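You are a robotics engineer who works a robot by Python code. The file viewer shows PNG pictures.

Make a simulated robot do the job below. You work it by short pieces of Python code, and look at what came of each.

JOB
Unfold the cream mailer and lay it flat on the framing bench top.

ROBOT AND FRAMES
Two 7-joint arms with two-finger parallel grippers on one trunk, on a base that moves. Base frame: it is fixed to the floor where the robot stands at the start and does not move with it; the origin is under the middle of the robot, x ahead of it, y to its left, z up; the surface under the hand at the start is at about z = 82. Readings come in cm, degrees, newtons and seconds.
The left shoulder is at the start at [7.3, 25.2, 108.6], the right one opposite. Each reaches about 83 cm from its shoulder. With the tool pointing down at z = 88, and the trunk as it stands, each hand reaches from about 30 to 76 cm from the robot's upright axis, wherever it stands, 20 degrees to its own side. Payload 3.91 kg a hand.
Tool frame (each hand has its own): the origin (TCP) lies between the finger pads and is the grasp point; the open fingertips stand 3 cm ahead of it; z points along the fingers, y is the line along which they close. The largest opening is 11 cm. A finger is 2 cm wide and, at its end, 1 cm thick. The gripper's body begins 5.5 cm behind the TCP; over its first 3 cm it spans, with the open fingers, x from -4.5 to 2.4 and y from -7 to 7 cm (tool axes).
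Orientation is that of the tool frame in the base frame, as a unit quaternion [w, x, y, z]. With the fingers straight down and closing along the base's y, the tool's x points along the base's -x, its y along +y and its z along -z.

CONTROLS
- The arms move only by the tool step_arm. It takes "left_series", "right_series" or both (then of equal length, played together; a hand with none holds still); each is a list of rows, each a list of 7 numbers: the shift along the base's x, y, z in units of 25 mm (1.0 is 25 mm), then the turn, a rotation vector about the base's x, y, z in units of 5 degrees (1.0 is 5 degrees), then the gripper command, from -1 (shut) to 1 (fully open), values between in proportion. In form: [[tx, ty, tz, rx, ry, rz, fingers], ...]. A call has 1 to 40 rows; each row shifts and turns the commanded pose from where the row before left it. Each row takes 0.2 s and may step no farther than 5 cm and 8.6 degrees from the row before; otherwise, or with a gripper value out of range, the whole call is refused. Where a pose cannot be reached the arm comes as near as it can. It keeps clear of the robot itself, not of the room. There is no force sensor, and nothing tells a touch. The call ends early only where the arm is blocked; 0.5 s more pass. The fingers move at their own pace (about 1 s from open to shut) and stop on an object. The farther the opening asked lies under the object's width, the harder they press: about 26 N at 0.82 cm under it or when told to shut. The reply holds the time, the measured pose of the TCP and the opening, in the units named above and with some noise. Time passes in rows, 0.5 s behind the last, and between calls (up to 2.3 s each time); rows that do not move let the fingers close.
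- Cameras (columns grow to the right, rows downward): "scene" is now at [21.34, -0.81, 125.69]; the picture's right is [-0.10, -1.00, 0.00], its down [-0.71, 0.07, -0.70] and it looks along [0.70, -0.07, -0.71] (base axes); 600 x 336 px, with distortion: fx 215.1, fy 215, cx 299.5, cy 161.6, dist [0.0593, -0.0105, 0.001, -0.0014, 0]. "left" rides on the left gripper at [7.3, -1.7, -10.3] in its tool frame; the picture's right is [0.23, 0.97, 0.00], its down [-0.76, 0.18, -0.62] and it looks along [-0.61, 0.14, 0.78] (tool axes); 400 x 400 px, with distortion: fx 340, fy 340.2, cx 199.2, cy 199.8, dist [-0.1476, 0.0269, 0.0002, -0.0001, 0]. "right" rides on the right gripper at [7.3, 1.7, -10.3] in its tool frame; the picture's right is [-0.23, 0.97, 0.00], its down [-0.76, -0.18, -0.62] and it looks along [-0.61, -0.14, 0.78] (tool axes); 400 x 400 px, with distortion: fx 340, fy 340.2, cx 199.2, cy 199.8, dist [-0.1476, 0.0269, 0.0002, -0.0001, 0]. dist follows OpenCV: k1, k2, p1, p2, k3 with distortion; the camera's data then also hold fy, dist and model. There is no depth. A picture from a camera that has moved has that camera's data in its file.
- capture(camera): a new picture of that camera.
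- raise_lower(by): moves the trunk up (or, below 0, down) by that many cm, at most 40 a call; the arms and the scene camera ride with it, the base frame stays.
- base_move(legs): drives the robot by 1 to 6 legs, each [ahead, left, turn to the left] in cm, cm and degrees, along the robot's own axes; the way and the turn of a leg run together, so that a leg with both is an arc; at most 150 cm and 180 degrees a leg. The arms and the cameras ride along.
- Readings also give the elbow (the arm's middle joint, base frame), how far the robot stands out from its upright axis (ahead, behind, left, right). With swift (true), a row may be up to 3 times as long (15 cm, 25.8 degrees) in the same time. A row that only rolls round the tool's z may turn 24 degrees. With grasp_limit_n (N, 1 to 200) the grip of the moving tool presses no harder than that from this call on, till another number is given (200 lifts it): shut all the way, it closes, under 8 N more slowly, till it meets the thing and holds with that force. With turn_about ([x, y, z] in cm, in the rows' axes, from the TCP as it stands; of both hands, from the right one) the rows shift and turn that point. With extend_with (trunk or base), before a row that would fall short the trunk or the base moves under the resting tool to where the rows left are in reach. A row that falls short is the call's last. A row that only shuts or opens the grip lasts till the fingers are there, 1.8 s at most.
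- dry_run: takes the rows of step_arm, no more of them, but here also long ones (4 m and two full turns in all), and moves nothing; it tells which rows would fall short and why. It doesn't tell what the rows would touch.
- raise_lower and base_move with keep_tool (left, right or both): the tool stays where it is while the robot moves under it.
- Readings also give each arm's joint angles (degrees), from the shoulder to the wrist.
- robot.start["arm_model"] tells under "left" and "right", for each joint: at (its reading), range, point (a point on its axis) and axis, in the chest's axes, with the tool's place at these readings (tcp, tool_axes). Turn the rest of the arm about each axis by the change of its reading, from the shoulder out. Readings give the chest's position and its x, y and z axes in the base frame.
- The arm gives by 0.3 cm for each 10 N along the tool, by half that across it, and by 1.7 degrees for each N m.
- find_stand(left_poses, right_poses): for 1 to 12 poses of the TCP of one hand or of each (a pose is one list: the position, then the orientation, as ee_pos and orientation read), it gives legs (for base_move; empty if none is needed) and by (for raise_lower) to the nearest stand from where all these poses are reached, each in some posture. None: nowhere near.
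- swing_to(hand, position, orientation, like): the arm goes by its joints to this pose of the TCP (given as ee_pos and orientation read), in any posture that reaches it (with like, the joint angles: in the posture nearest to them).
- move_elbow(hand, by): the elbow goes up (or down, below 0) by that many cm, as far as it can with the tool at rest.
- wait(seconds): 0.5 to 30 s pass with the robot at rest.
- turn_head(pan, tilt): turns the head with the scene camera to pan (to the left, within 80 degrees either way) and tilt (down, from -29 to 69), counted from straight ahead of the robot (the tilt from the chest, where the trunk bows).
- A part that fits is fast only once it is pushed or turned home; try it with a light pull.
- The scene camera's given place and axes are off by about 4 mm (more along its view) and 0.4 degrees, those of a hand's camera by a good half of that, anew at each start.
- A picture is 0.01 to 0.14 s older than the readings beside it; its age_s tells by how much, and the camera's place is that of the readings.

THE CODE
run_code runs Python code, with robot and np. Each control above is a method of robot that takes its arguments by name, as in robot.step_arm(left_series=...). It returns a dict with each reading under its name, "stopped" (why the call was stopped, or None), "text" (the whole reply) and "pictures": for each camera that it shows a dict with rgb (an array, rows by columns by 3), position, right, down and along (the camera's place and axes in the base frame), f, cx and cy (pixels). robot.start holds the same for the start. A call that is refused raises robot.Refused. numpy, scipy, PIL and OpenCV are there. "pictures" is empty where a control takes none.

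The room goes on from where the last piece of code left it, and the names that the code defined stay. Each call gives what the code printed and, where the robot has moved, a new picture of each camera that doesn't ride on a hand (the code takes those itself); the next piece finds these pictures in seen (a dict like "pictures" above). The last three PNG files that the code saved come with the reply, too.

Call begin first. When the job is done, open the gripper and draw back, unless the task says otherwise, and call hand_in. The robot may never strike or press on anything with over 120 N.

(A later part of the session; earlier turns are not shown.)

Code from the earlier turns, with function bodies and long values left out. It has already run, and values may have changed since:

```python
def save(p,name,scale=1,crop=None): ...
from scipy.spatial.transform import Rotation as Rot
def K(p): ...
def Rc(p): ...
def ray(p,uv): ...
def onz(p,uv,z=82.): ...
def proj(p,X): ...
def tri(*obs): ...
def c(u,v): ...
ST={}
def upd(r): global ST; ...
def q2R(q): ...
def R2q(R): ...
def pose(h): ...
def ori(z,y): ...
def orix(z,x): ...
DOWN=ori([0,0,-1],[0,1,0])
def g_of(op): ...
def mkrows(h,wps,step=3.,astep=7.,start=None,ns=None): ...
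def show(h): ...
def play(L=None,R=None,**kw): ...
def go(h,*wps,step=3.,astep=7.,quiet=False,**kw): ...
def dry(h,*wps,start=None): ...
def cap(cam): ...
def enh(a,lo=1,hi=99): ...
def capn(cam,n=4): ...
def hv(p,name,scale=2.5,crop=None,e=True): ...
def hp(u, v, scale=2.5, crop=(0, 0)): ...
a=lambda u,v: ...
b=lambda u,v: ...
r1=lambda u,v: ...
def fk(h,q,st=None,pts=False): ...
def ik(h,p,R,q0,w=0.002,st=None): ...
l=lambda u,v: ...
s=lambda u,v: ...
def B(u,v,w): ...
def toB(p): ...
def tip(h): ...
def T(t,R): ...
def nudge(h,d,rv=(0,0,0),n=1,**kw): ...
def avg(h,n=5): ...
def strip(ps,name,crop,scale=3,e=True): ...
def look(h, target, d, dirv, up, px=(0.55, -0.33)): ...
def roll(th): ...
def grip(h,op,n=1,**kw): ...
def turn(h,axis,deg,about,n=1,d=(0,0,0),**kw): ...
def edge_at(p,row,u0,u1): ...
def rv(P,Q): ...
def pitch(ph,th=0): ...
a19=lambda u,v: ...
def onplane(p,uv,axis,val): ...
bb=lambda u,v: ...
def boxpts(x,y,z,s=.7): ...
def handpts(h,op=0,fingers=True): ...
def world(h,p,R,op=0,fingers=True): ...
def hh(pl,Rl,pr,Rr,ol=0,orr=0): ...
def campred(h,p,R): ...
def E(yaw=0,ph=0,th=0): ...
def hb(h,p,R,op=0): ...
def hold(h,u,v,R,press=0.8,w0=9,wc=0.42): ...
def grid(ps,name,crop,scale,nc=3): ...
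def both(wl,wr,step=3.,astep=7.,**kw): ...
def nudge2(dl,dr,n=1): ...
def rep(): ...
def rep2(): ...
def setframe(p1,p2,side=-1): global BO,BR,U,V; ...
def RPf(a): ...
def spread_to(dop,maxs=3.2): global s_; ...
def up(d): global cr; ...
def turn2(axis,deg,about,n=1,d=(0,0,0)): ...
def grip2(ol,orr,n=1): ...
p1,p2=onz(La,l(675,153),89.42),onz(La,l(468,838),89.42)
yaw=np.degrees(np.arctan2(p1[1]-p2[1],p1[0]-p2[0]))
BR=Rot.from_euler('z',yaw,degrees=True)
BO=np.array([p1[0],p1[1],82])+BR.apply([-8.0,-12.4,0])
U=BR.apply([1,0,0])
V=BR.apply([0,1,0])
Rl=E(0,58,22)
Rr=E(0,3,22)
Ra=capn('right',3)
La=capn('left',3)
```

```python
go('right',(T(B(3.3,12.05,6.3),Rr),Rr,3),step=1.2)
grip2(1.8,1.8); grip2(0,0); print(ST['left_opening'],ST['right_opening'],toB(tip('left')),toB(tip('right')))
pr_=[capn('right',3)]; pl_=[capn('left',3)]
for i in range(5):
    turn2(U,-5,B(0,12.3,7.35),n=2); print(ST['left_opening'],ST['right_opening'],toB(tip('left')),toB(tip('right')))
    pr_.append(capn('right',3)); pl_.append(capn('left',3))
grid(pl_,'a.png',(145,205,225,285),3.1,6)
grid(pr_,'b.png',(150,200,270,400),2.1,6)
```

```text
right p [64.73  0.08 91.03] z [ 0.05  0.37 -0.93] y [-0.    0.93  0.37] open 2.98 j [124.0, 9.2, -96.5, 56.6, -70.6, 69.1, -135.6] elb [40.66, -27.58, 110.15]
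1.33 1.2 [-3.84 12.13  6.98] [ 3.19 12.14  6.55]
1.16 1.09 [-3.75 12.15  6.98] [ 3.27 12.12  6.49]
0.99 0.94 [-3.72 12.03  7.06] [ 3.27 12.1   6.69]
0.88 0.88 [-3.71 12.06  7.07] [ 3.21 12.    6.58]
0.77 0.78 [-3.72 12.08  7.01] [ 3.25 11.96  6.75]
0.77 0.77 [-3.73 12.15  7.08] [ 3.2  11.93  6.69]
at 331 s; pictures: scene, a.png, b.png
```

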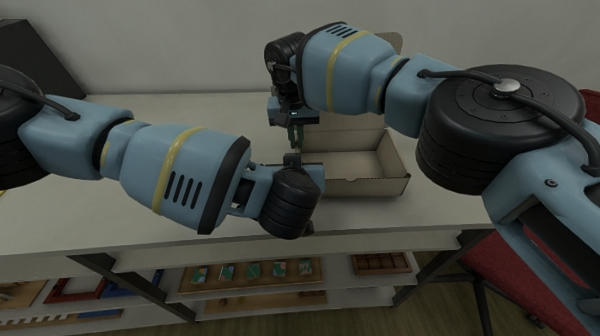

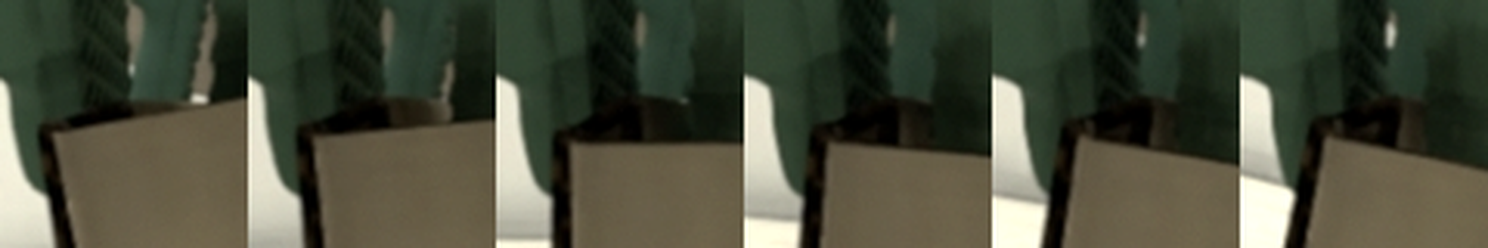

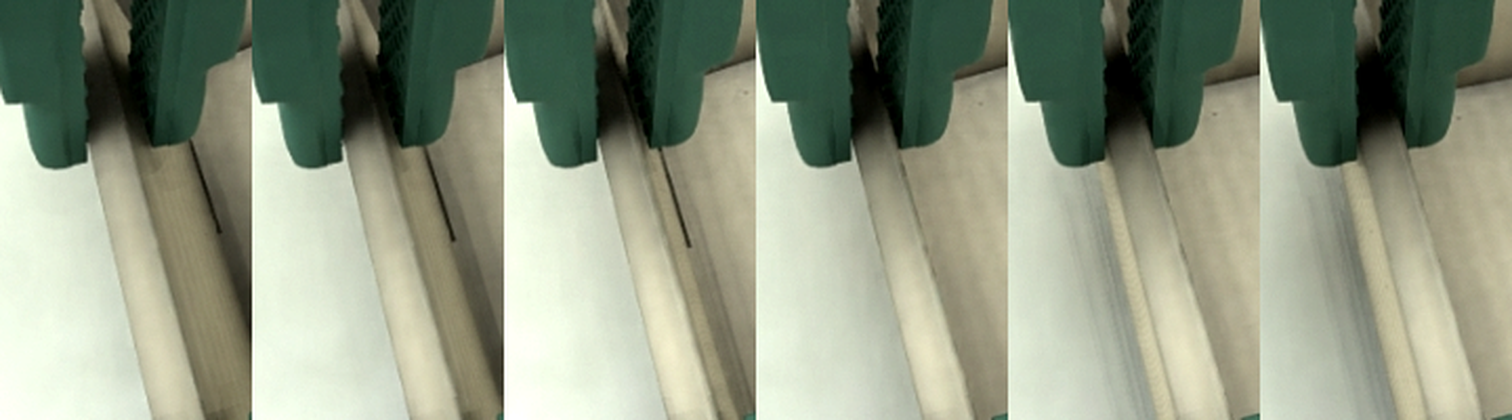

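```python
grip2(1.6,1.6,2); grip2(4,4,2)
nudge2([-1,0,3.5],[0,0,3.5],n=2)
nudge('left',[-3,16,6],n=6)
go('right',(T(B(-2,11.3,10.5),E(0,3,5)),E(0,3,5),6))
Ra=capn('right',4); hv(Ra,'a.png',3,(0,120,400,400))
```

```text
right p [59.24 -0.12 95.4 ] z [ 0.05  0.08 -1.  ] y [-0.01  1.    0.08] open 5.98 j [133.7, 7.1, -102.2, 67.7, -73.8, 79.8, -121.8] elb [39.88, -26.49, 115.95]
at 336 s; pictures: scene, a.png
```

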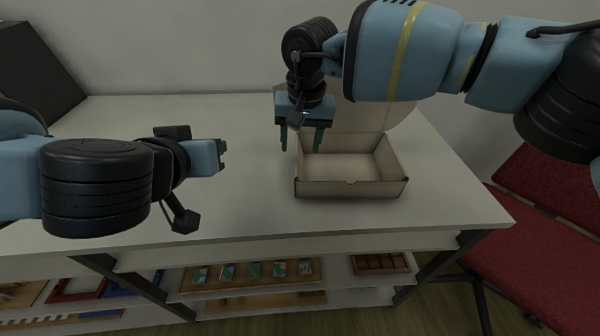

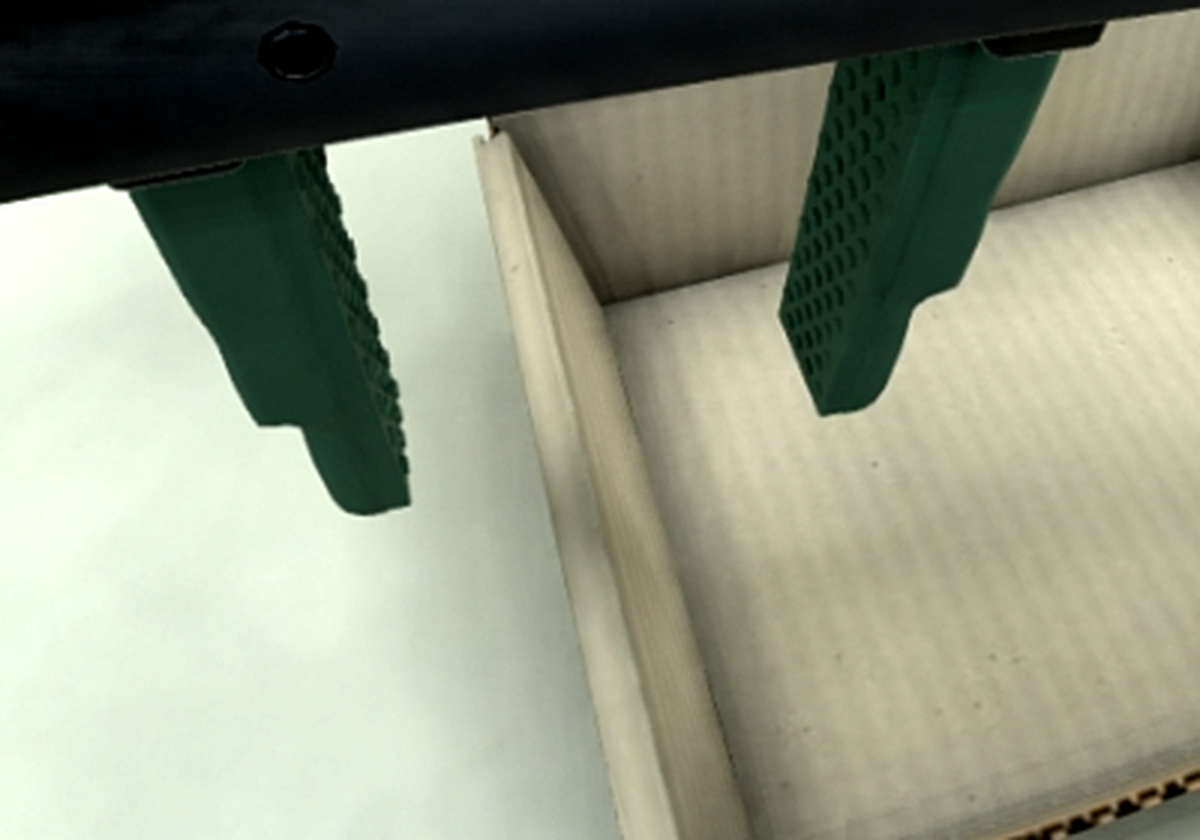

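```python
print(toB(onz(Ra,l(476,137),89.35)),toB(onz(Ra,l(617,838),89.35)))
go('left',([50,30,106],E(0,20,-10),0),quiet=True)
RP=RPf(40)
go('right',(T(B(-7,4,14),E()),E(),3),(T(B(-8.5,-5,14),RP),RP,3),(T(B(-8.5,-5.2,9.8),RP),RP,3),(T(B(-8.45,-2.4,6.3),RP),RP,3),step=2)
grip('right',1.4); grip('right',0); print(ST['right_opening'])
nudge('right',V*12.5,n=9); BO=BO+V*12.5
grip('right',3)
Ra=capn('right',3); hv(Ra,'a.png',3,(0,120,400,400))
print((399-proj(Ra,[B(-8.5,-1.1,7.35),B(-8.5,1.1,7.35),B(-8.5,-6,7.35)]))*3-np.array([0,120])*3)
```

```text
[ 7.51 12.22  7.35] [-7.36 12.46  7.35]
right p [ 53.14 -15.36  90.54] z [-0.    0.64 -0.77] y [ 1.  0. -0.] open 3.04 j [130.2, 48.2, -109.6, 98.8, -52.2, 50.1, -57.0] elb [31.45, -48.14, 111.74]
0.28
[[639.92 496.47]
 [666.51 645.31]
 [577.25 144.71]]
at 347 s; pictures: scene, a.png
```

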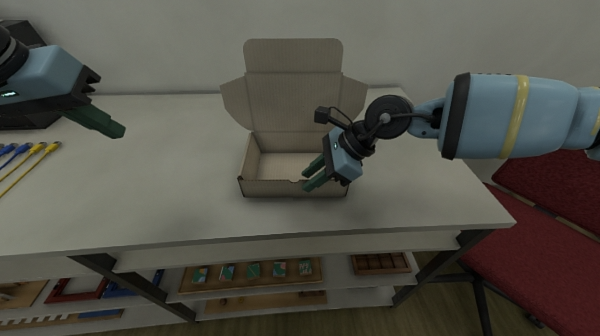

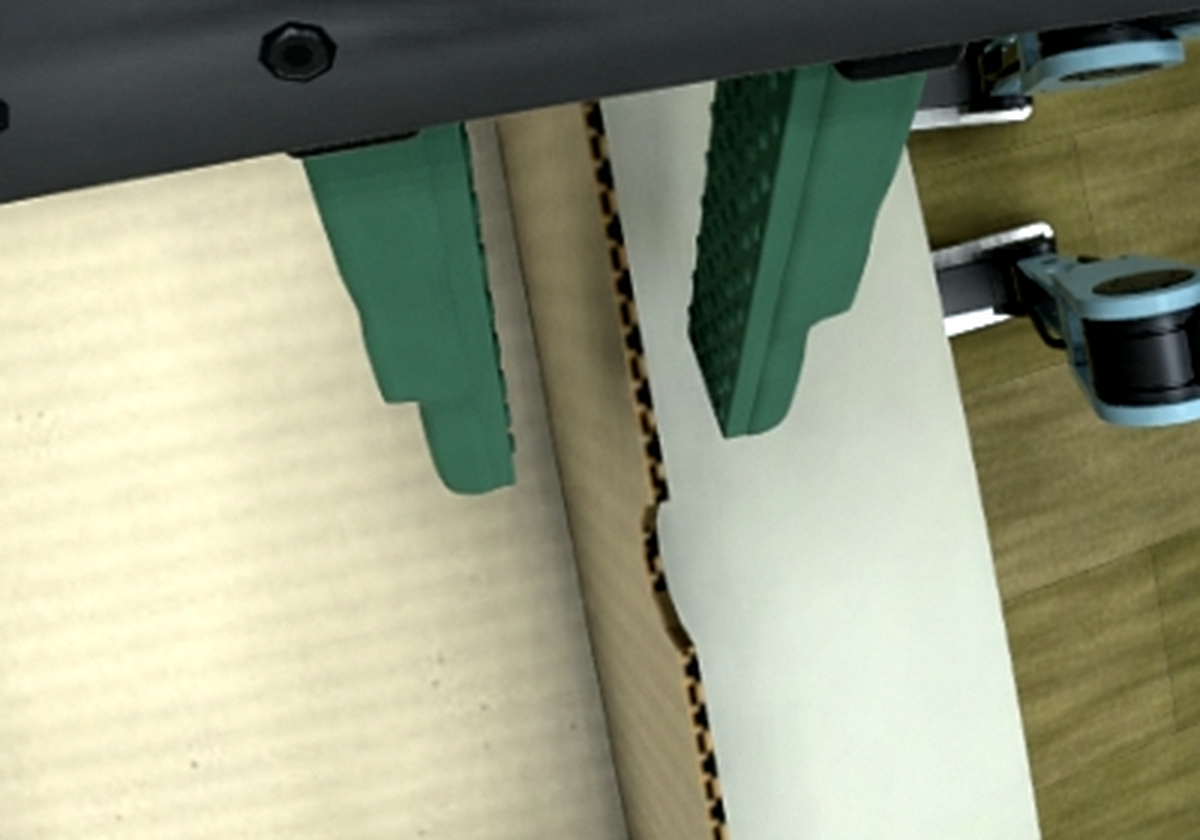

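```python
Rl=E(-5,32,-27); RP=RPf(45)
go('right',(T(B(-8.9,-1.8,6.3),RP),RP,3),quiet=True)
go('left',(T(B(1,4,13),Rl),Rl,0),(T(B(4,-0.5,9),Rl),Rl,0),(T(B(6.3,-2.3,5.9),Rl),Rl,0),step=2)
orr=ST['right_opening']; cl,cr=toB(tip('left')),toB(tip('right')); print(cl,cr); s_=0
ps=[capn('scene',3)]
for i in range(5):
    d=1.0 if i==0 else .25; s_+=d; nudge2(U*d,-U*d,n=2 if i==0 else 1); a_,b_=rep2()
    if ST['right_opening']-orr>0.4: break
ps.append(capn('scene',3))
save(enh(np.concatenate([p['rgb'][120:205,225:365] for p in ps],0)),'s.png',6.5)
```

```text
left p [66.15  0.24 90.3 ] z [ 0.53 -0.38 -0.76] y [ 0.06  0.91 -0.41] open 0.01 j [122.8, 19.0, -101.0, 82.9, -112.1, 45.8, -100.8] elb [39.62, 33.24, 109.75]
[ 6.25 -2.41  6.03] [-9.04 -1.77  6.54]
spread 1.0 lagL [-0.09  0.07 -0.02] lagR [ 0.14 -0.01 -0.07] dop 0.0
spread 1.25 lagL [-0.15  0.04  0.06] lagR [ 0.22  0.13 -0.01] dop 0.04
spread 1.5 lagL [-0.32 -0.05  0.02] lagR [ 0.29 -0.03 -0.08] dop 0.16
spread 1.75 lagL [-0.47 -0.04  0.05] lagR [ 0.69 -0.01  0.03] dop 0.22
spread 2.0 lagL [-0.69  0.08  0.09] lagR [ 0.77 -0.12  0.12] dop 0.31
at 356 s; pictures: scene, s.png
```

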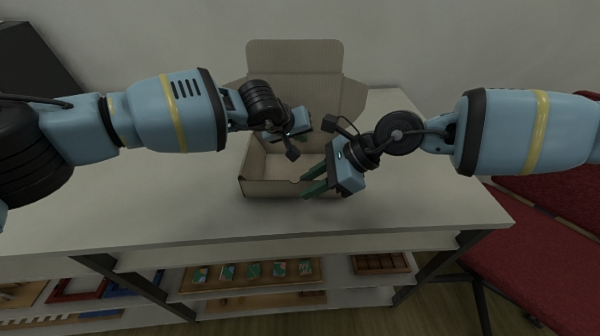

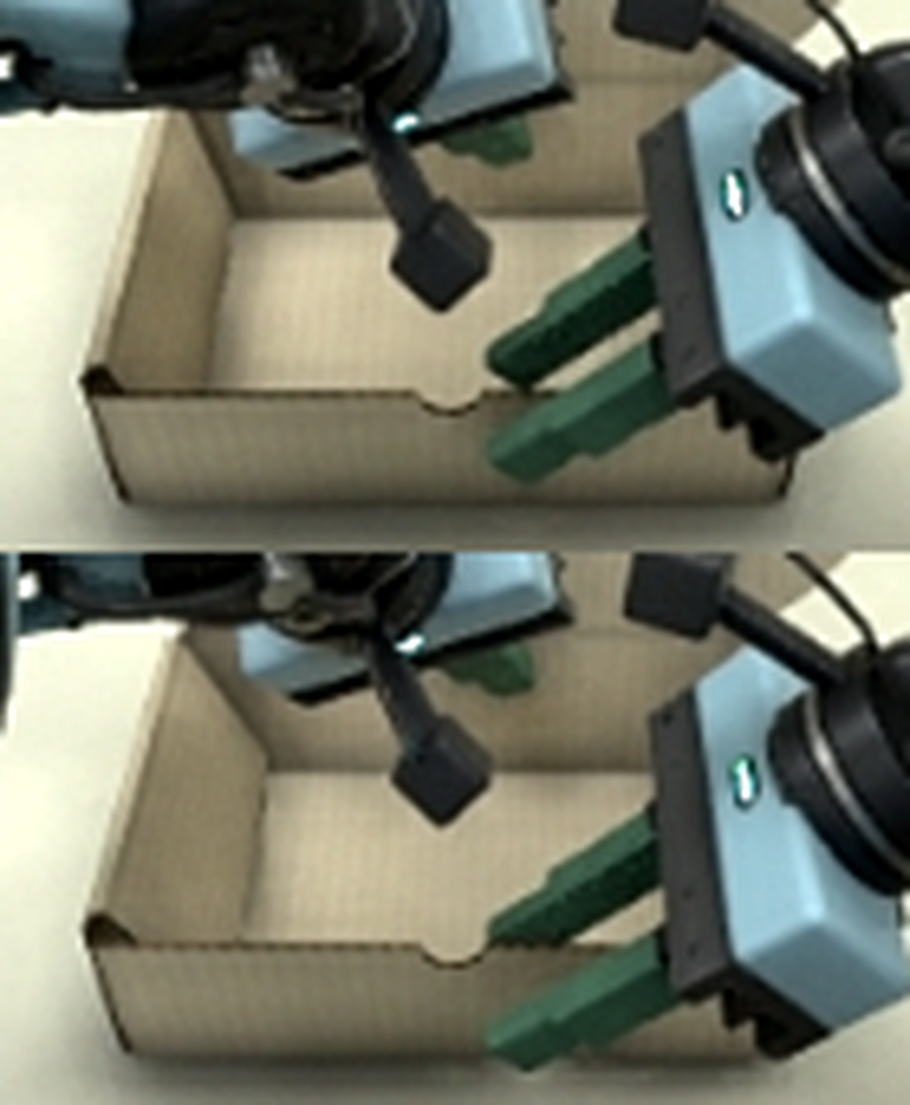

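```python
for i in range(5):
    d=.2; s_+=d; nudge2(U*d,-U*d); a_,b_=rep2()
    if ST['right_opening']-orr>0.5: break
ps=[ps[1],capn('scene',3)]
save(enh(np.concatenate([p['rgb'][120:205,225:365] for p in ps],0)),'s.png',6.5)
grid([capn('left',2),capn('right',2)],'a.png',(0,130,400,400),1.9,2)
```

```text
spread 2.2 lagL [-0.83 -0.15  0.  ] lagR [ 0.93 -0.16  0.02] dop 0.37
spread 2.4 lagL [-0.64 -0.04  0.03] lagR [ 0.49 -0.01 -0.06] dop 0.23
spread 2.6 lagL [-0.62 -0.1  -0.11] lagR [ 0.73 -0.17  0.1 ] dop 0.22
spread 2.8 lagL [-0.74  0.17 -0.09] lagR [0.86 0.1  0.11] dop 0.26
spread 3.0 lagL [-0.73 -0.1  -0.13] lagR [ 0.86 -0.15  0.21] dop 0.36
at 359 s; pictures: scene, s.png, a.png
```

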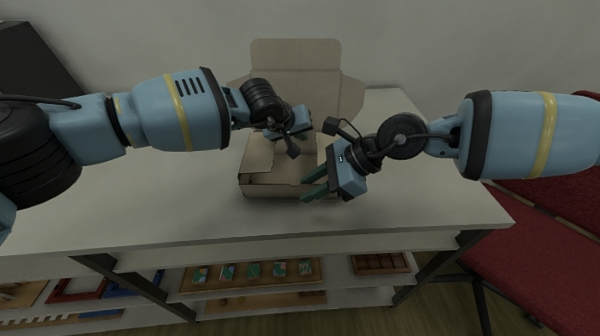

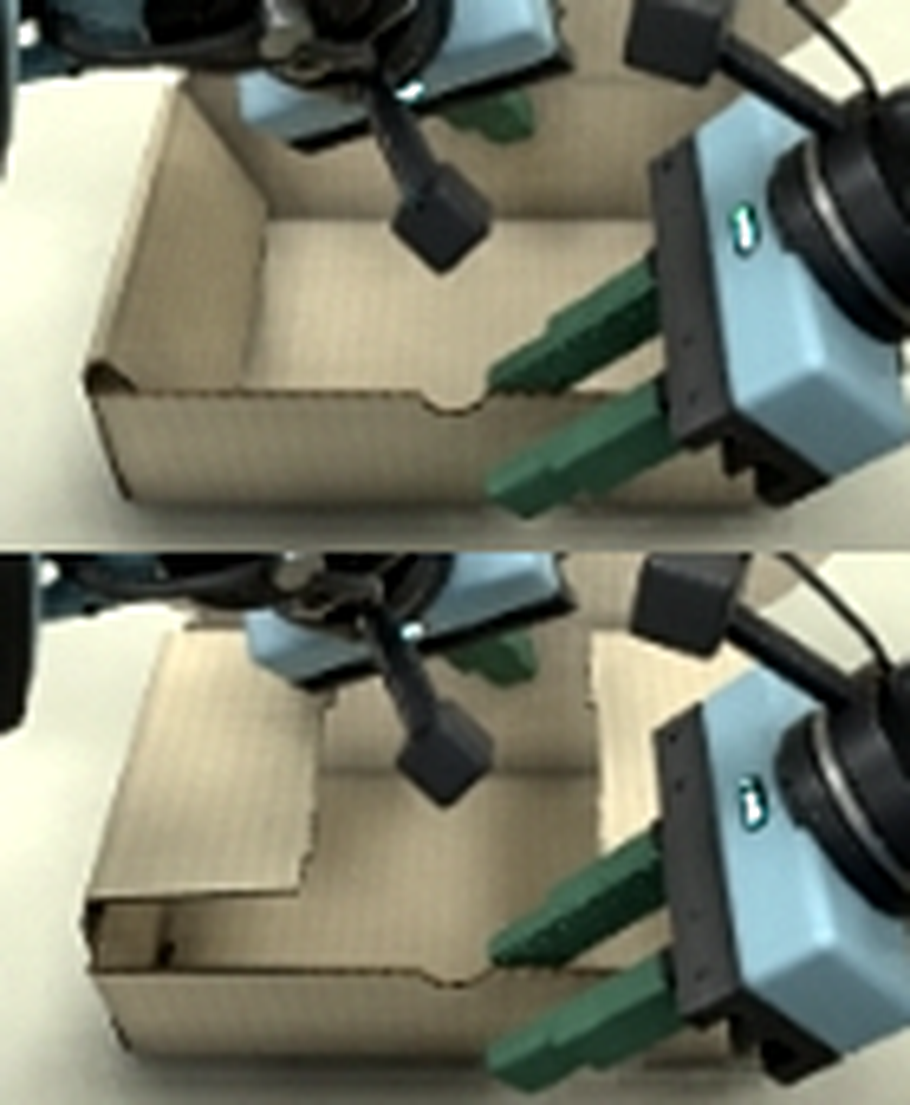

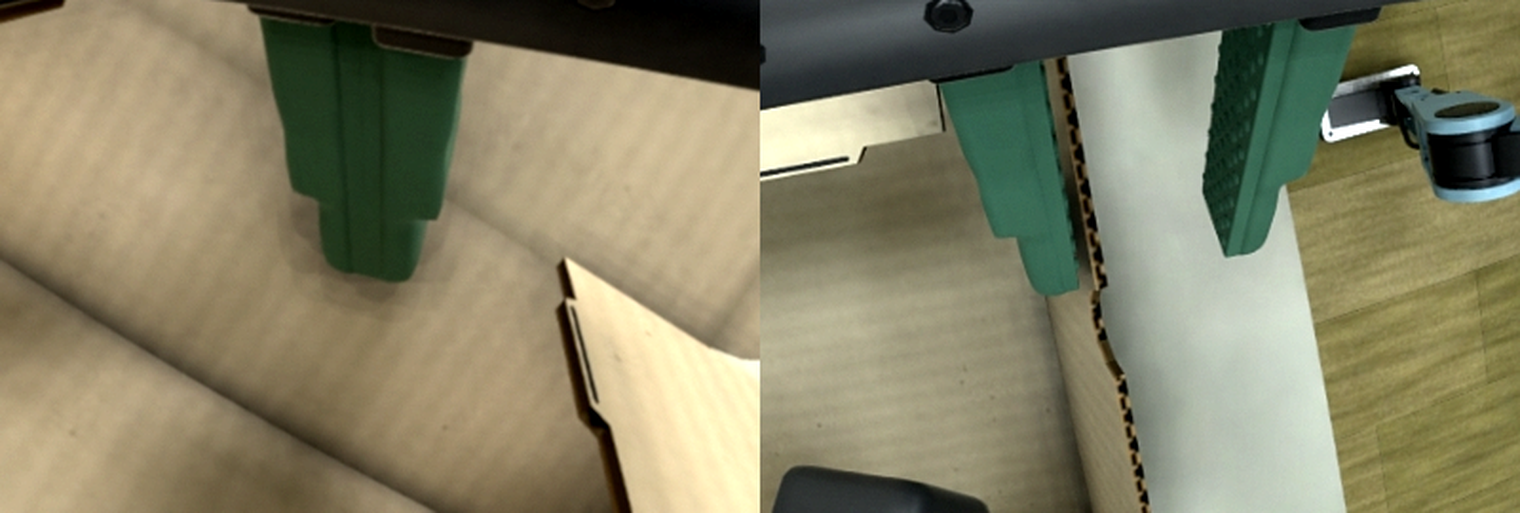

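```python
nudge2(-U*1.0,U*0.9,n=3)
nudge2(BR.apply([-2,0,3]),BR.apply([0,-0.5,3]),n=3)
nudge2(BR.apply([-4,2,7]),BR.apply([0,-4,7]),n=4)
go('left',([52,28,108],E(0,10,0),4),quiet=True)
go('right',([52,-26,108],E(0,10,0),4),quiet=True)
S4=capn('scene',4); save(enh(S4['rgb'][90:215,215:375]),'s.png',7)
```

```text
at 368 s; pictures: scene, s.png
```

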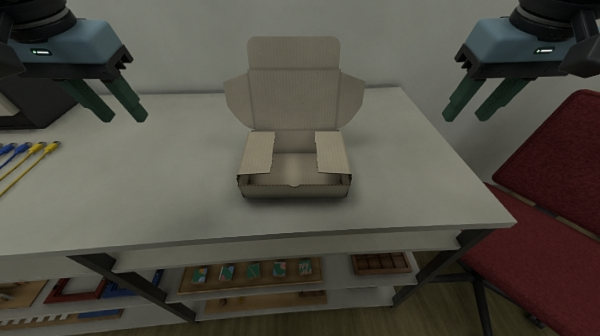

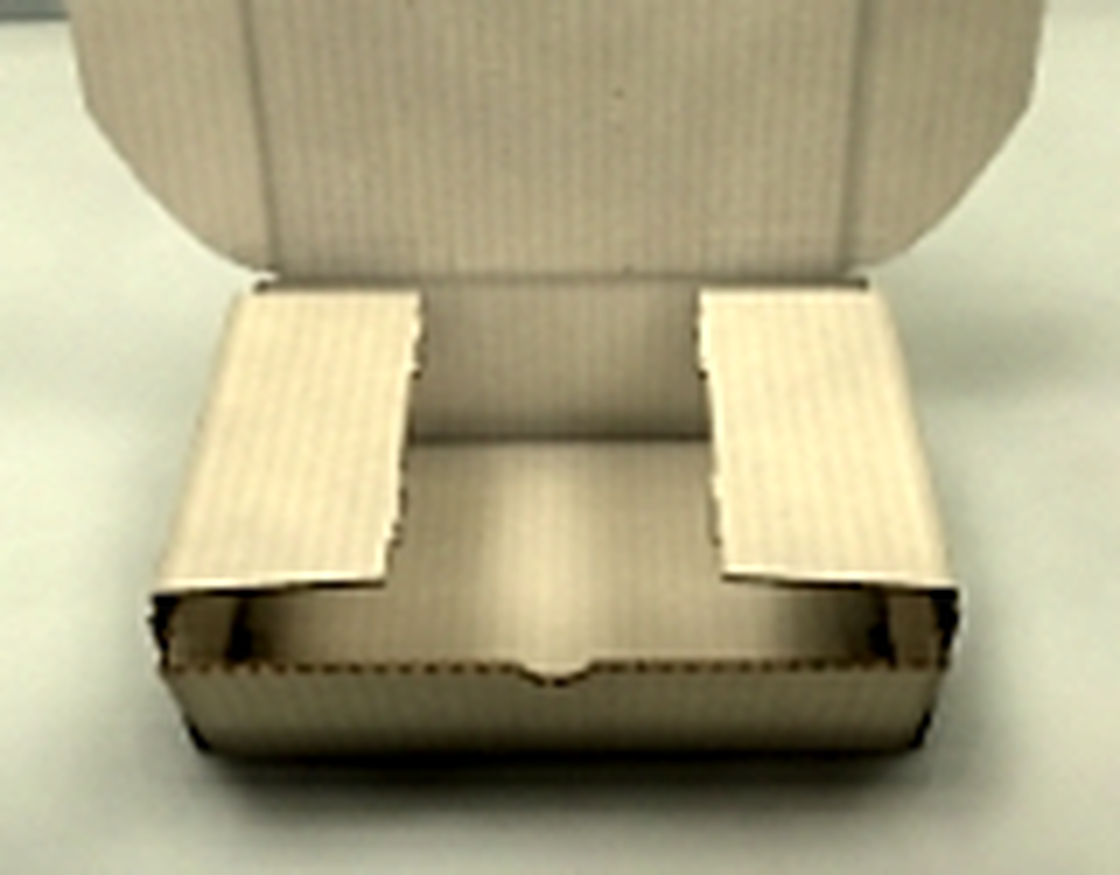

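```python
Rl=E(0,12,0); Rr=E(0,12,0)
both([(T(B(-6,9.5,14),Rl),Rl,11)],[(T(B(-6,-9.5,14),Rr),Rr,11)])
Ra=capn('right',3); La=capn('left',3)
hv(La,'a.png',3,(0,120,400,400)); hv(Ra,'b.png',3,(0,120,400,400))
```

```text
at 370 s; pictures: scene, a.png, b.png
```

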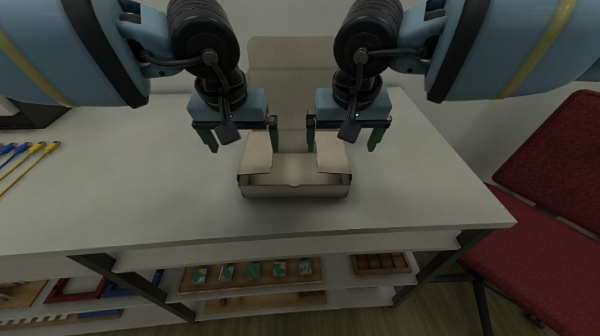

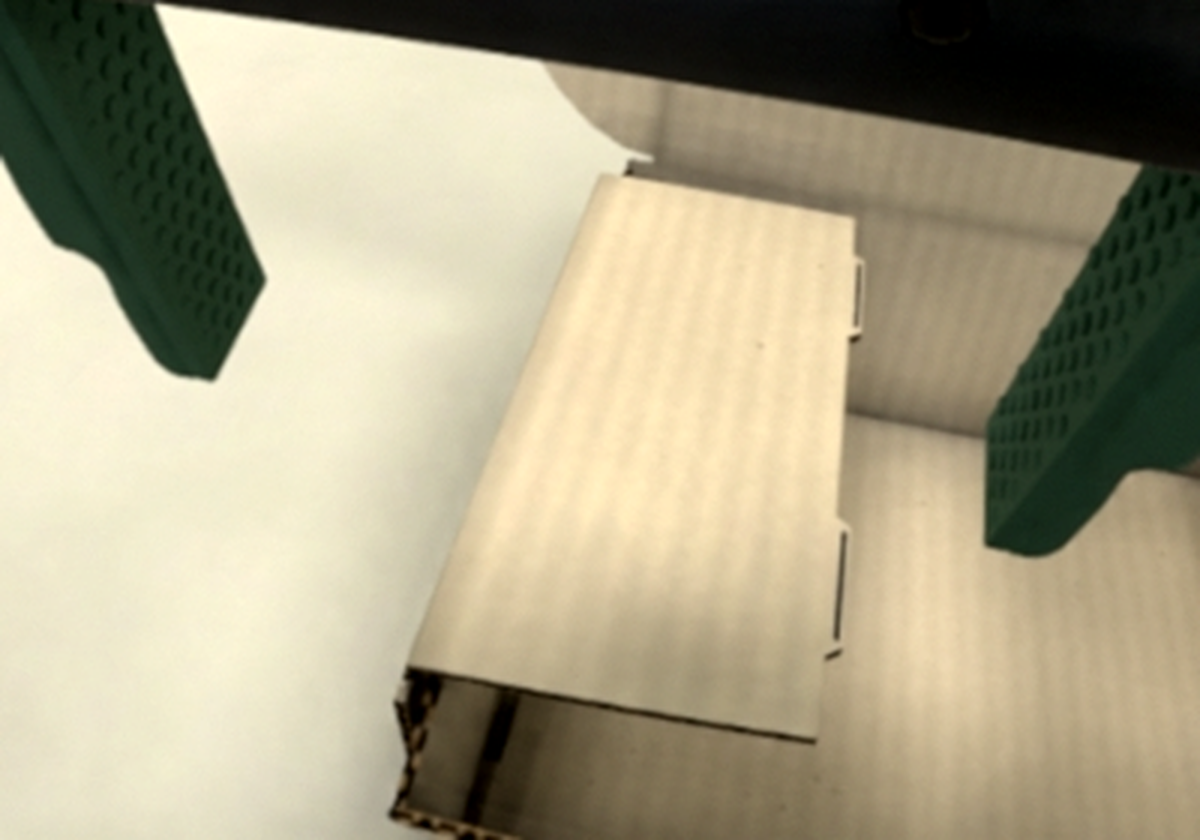

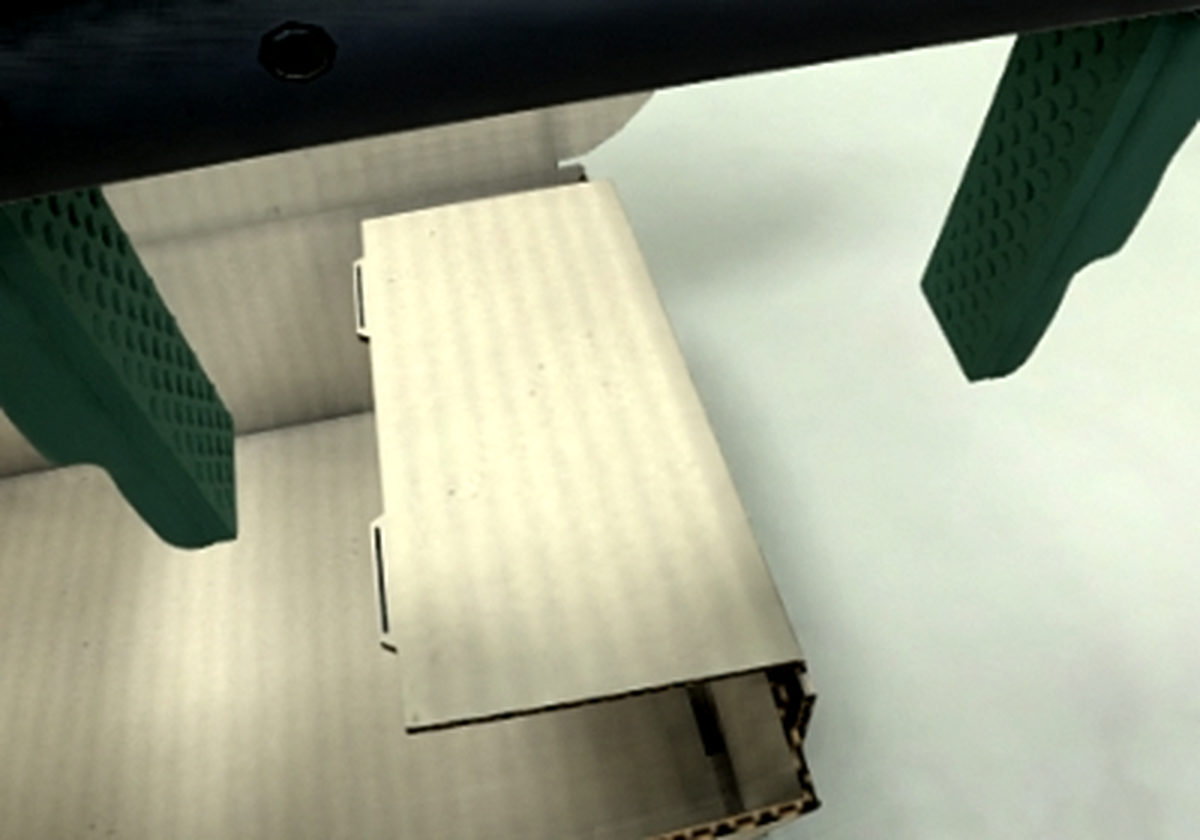

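```python
s4=lambda u,v:(215+(u+.5)/7-.5,90+(v+.5)/7-.5)
def tB(*o):
    X,e=tri(*o); return toB(X).round(2),e
print('L front edge',tB((La,l(815,741)),(S4,s4(384,582))),'L back edge',tB((La,l(853,217)),(S4,s4(419,293))))
print('R front edge',tB((Ra,l(408,731)),(S4,s4(723,576))),'R back edge',tB((Ra,l(362,221)),(S4,s4(700,292))))
print('L fold',tB((La,l(409,668)),(S4,s4(160,592))),'R fold',tB((Ra,l(804,662)),(S4,s4(955,590))))
print('front wall corners',tB((La,l(392,815)),(S4,s4(163,668))),tB((Ra,l(818,803)),(S4,s4(946,665))))
print('lid root',tB((La,l(654,158)),(S4,s4(277,277))),tB((Ra,l(558,162)),(S4,s4(843,276))))
print('floor back',toB(onz(La,l(850,413),82.2)),toB(onz(Ra,l(370,411),82.2)),'slot',toB(onz(La,l(493,762),82.2)),toB(onz(Ra,l(715,755),82.2)))
```

```text
L front edge (array([-7.46,  5.24,  7.61]), [0.1, 0.1]) L back edge (array([7.26, 5.25, 8.22]), [0.2, 0.2])
R front edge (array([-7.22, -5.55,  7.55]), [0.13, 0.13]) R back edge (array([ 6.2 , -5.61,  8.83]), [0.05, 0.05])
L fold (array([-7.6 , 12.64,  7.25]), [0.13, 0.13]) R fold (array([ -7.16, -13.16,   6.62]), [0.18, 0.18])
front wall corners (array([-10.04,  12.2 ,   6.4 ]), [0.1, 0.1]) (array([ -9.51, -12.64,   5.65]), [0.15, 0.15])
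lid root (array([ 9.46, 11.22,  7.44]), [0.27, 0.27]) (array([  5.3 , -10.81,  10.25]), [0.09, 0.09])
floor back [7.7  3.66 0.2 ] [ 7.51 -4.24  0.2 ] slot [-6.22 11.73  0.2 ] [ -6.   -11.79   0.2 ]
at 370 s; pictures: none, as the robot has not moved
```

```python
Rv=E(0,3,0)
def sym(pts,R=None,op=11,u=0,**kw):
    R=R or Rv
    return both([(T(B(u,v+op/2,w),R),R,op) for v,w in pts],[(T(B(u,-v-op/2,w),R),R,op) for v,w in pts],**kw)
sym([(4.1,11),(4.1,6.5)],step=2)
def edge(d): d=np.radians(d); return 12.3+8.1*np.sin(d)-7.1*np.cos(d),.1+8.1*np.cos(d)+7.1*np.sin(d)
sym([(5.0,6.5)]+[(edge(d)[0],edge(d)[1]-1.7+d*.008) for d in (8,16,24,32,40)],step=.8)
S5=capn('scene',3); save(enh(S5['rgb'][90:215,190:400]),'s.png',6)
grid([capn('left',2),capn('right',2)],'a.png',(0,130,400,400),1.9,2)
```

```text
at 375 s; pictures: scene, s.png, a.png
```

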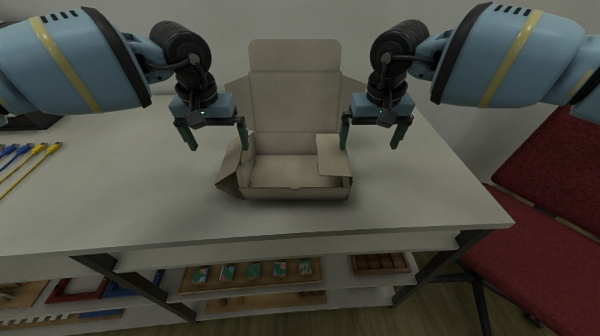

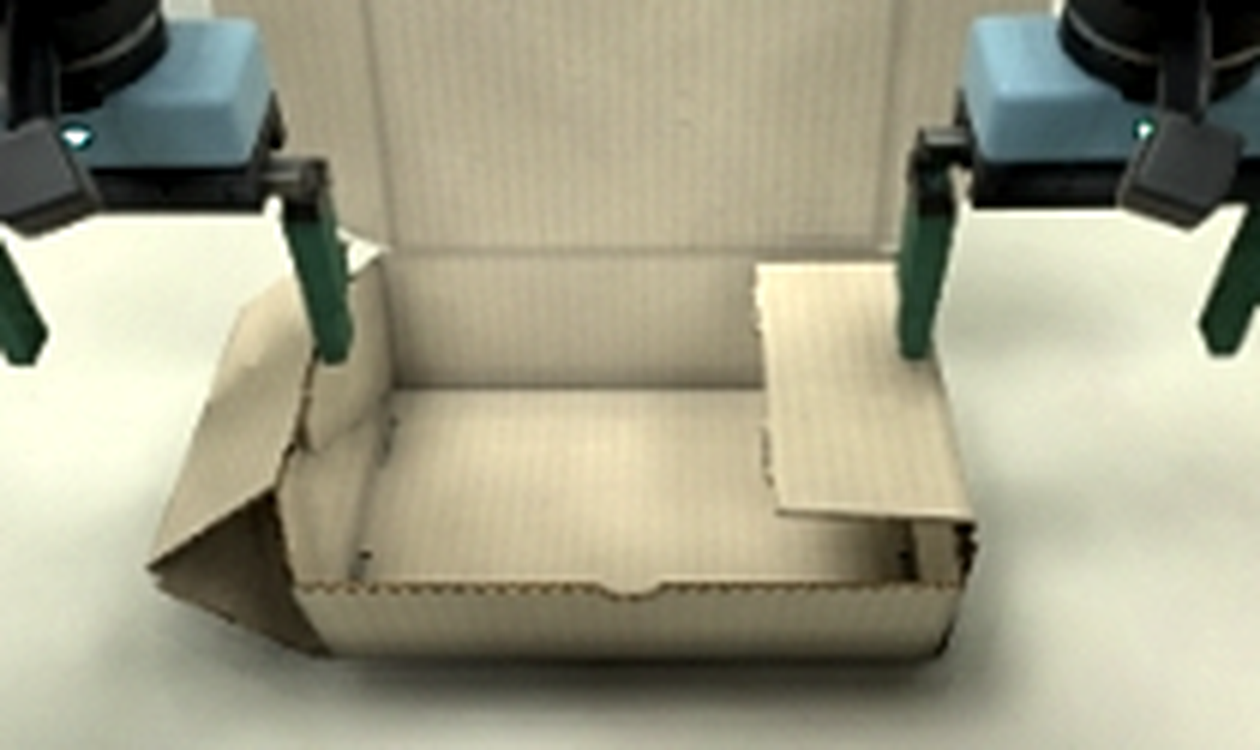

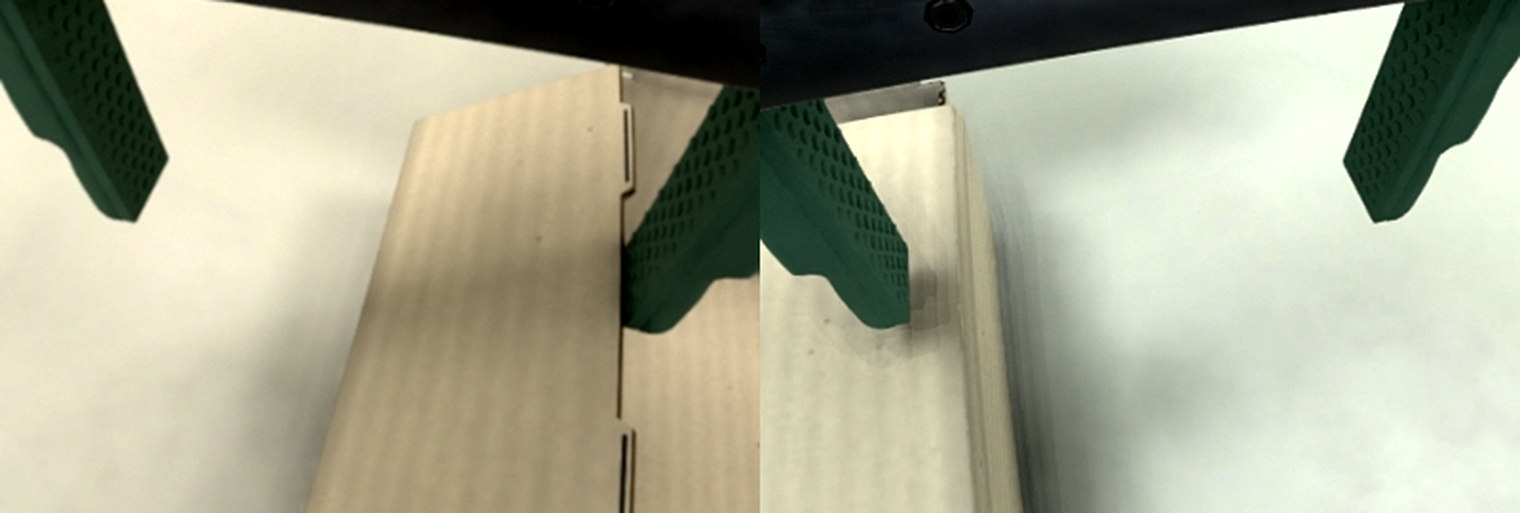

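```python
s5=lambda u,v:(190+(u+.5)/6-.5,90+(v+.5)/6-.5)
print('bottom corners',toB(onz(S5,s5(322,655))),toB(onz(S5,s5(938,657))),'ref',toB(onz(S4,s4(205,752))),toB(onz(S4,s4(915,748))))
BO=BO+BR.apply([0,-0.5,0])
nudge('right',[0,0,3],n=2)
Rh=E(0,3,-6)
go('right',(T(B(0,-8,13),Rh),Rh,0),(T(B(0,-1,12),Rh),Rh,0),quiet=True)
hold('right',0,-1,Rh,0.4,wc=0.38)
La=capn('left',2); hv(La,'a.png',3,(0,120,400,400))
S5=capn('scene',3); save(enh(S5['rgb'][90:215,190:400]),'s.png',6)
```

```text
bottom corners [-8.96 12.41  0.  ] [ -9.26 -12.9    0.  ] ref [-8.65 12.18  0.  ] [ -8.68 -12.77   0.  ]
hold right [ 0.11 -1.02  0.37]
at 381 s; pictures: scene, a.png, s.png
```

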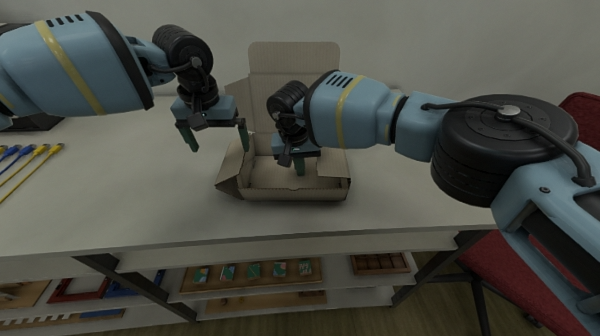

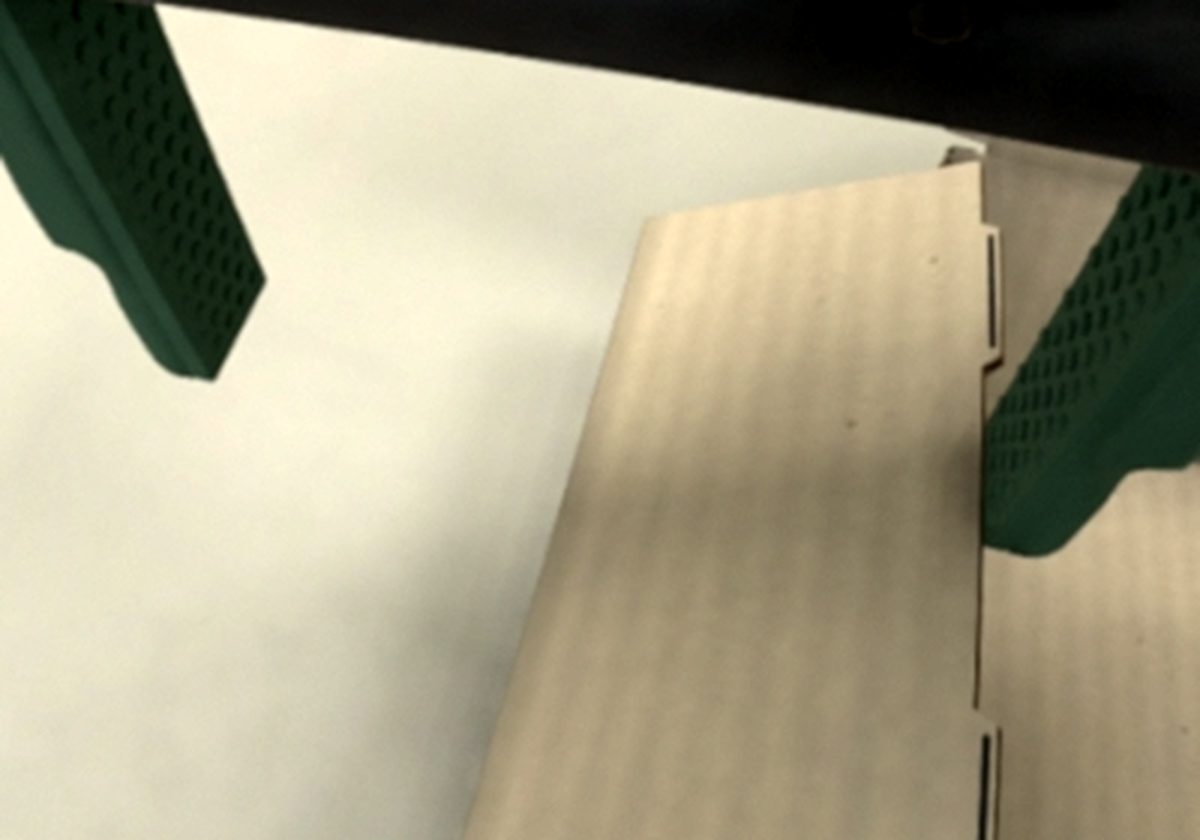

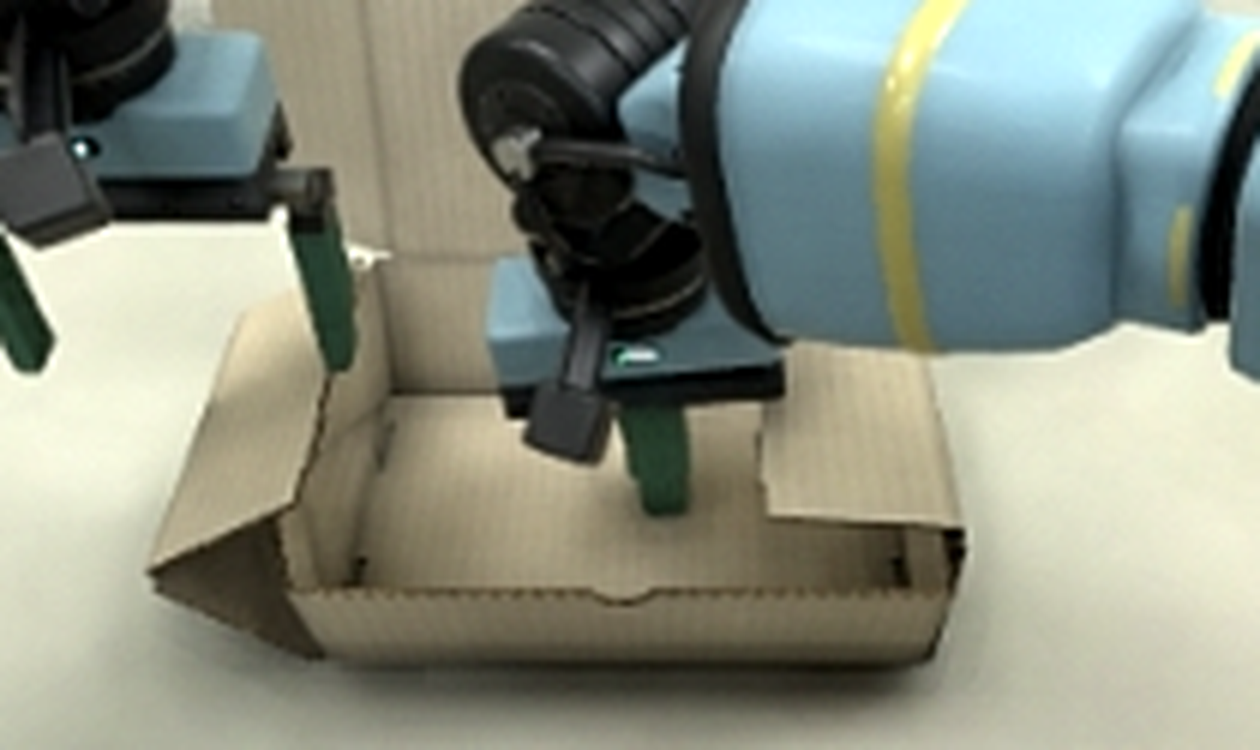

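```python
BO=BO+BR.apply([-0.3,0.4,0])
def Lp(v,w,u=0,R=None,op=11): R=R or Rv; return (T(B(u,v+op/2,w),R),R,op)
def Rp(v,w,u=0,R=None,op=11): R=R or Rv; return (T(B(u,-v-op/2,w),R),R,op)
print(toB(tip('left')))
go('left',Lp(12.0,8.4,.3),Lp(14.5,8.0,0),Lp(17,7.0),step=.8,quiet=True)
S5=capn('scene',3); save(enh(S5['rgb'][90:215,170:380]),'s.png',6)
La=capn('left',2); hv(La,'a.png',3,(0,120,400,400))
```

```text
[ 0.24 17.74  9.43]
at 383 s; pictures: scene, s.png, a.png
```

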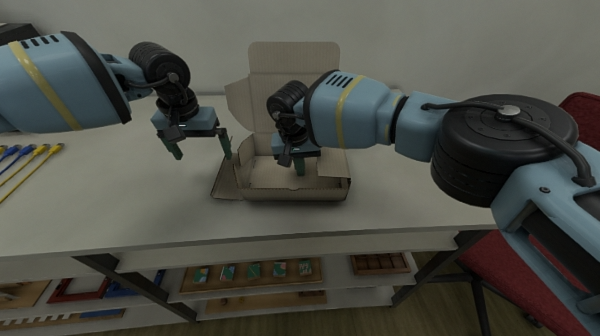

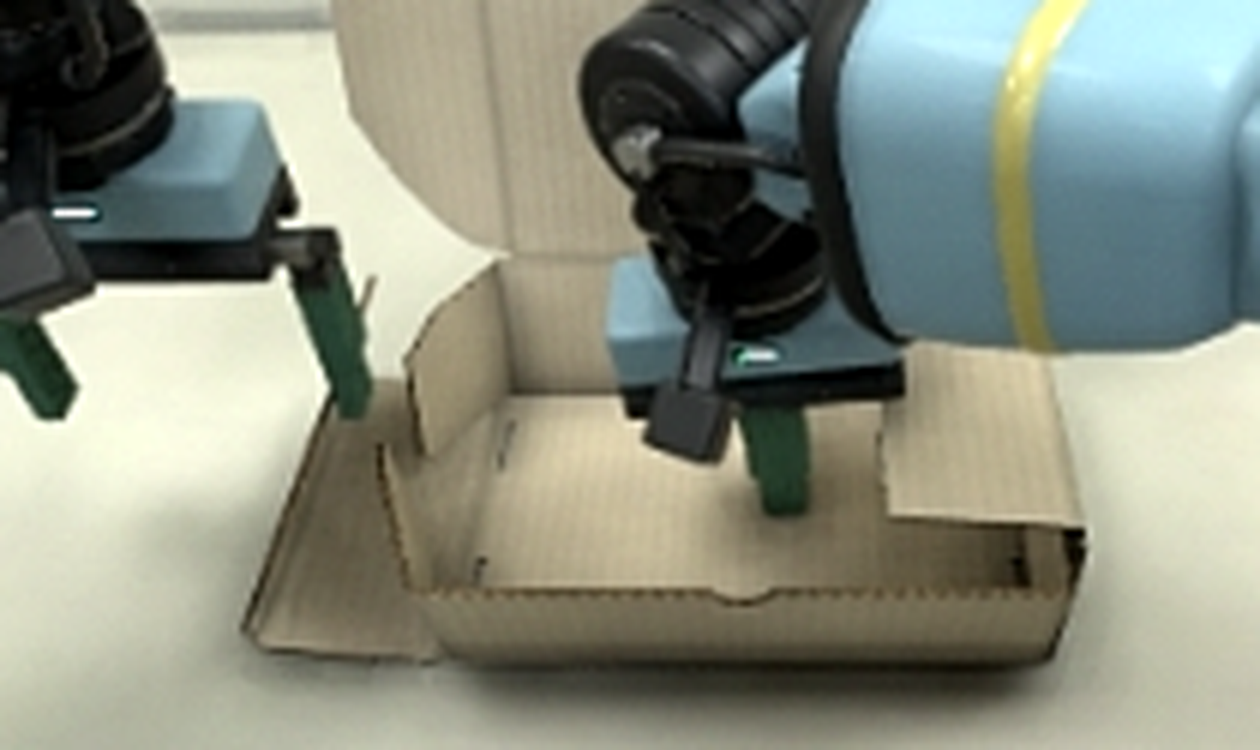

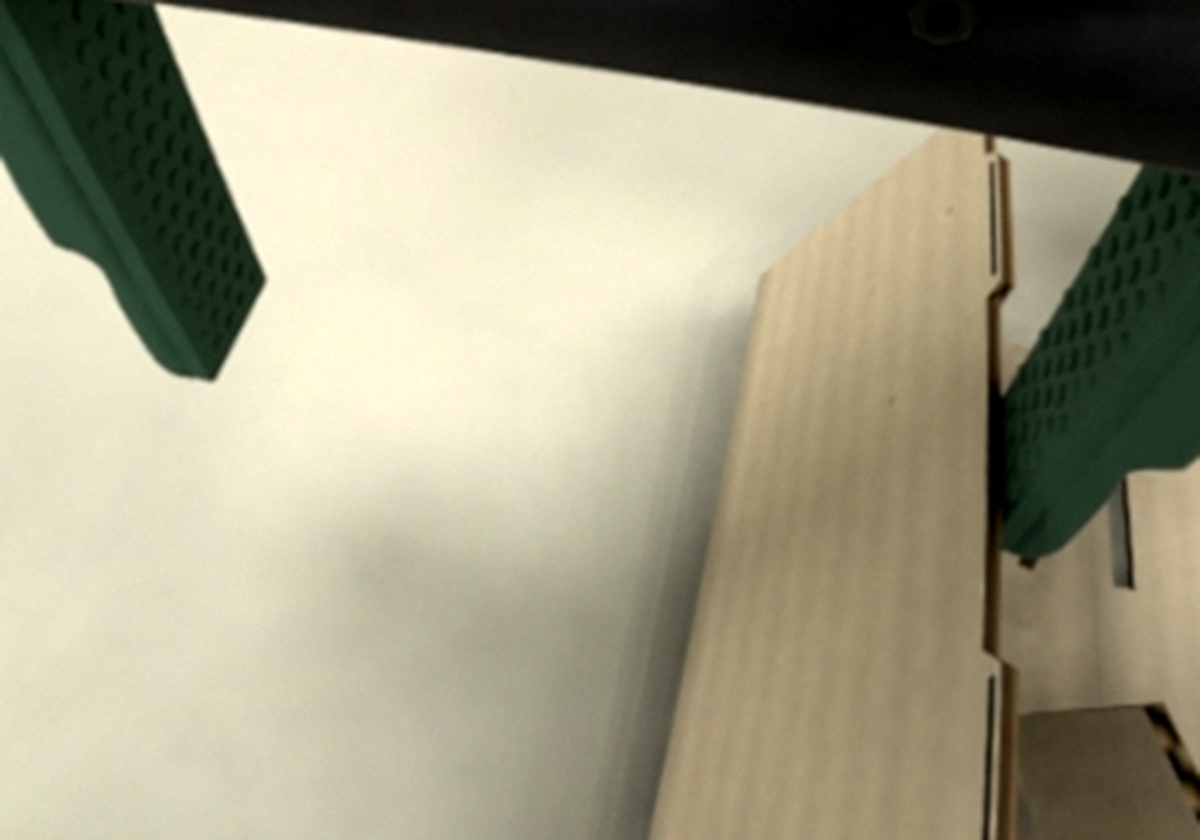

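```python
go('left',Lp(19,5.6),Lp(21.5,4.5),Lp(23.5,3.2),Lp(24.8,1.8),Lp(25.2,0.7),step=.8,quiet=True); print(toB(tip('left')))
S5=capn('scene',3); save(enh(S5['rgb'][90:215,150:360]),'s.png',6)
La=capn('left',2); hv(La,'a.png',3,(0,120,400,400))
upd(robot.wait(seconds=2))
go('left',Lp(25.2,8),step=1.5,quiet=True)
S6=capn('scene',3); save(enh(S6['rgb'][90:215,150:360]),'s2.png',6)
```

```text
[ 0.12 30.7   0.73]
at 390 s; pictures: scene, s.png, a.png, s2.png
```

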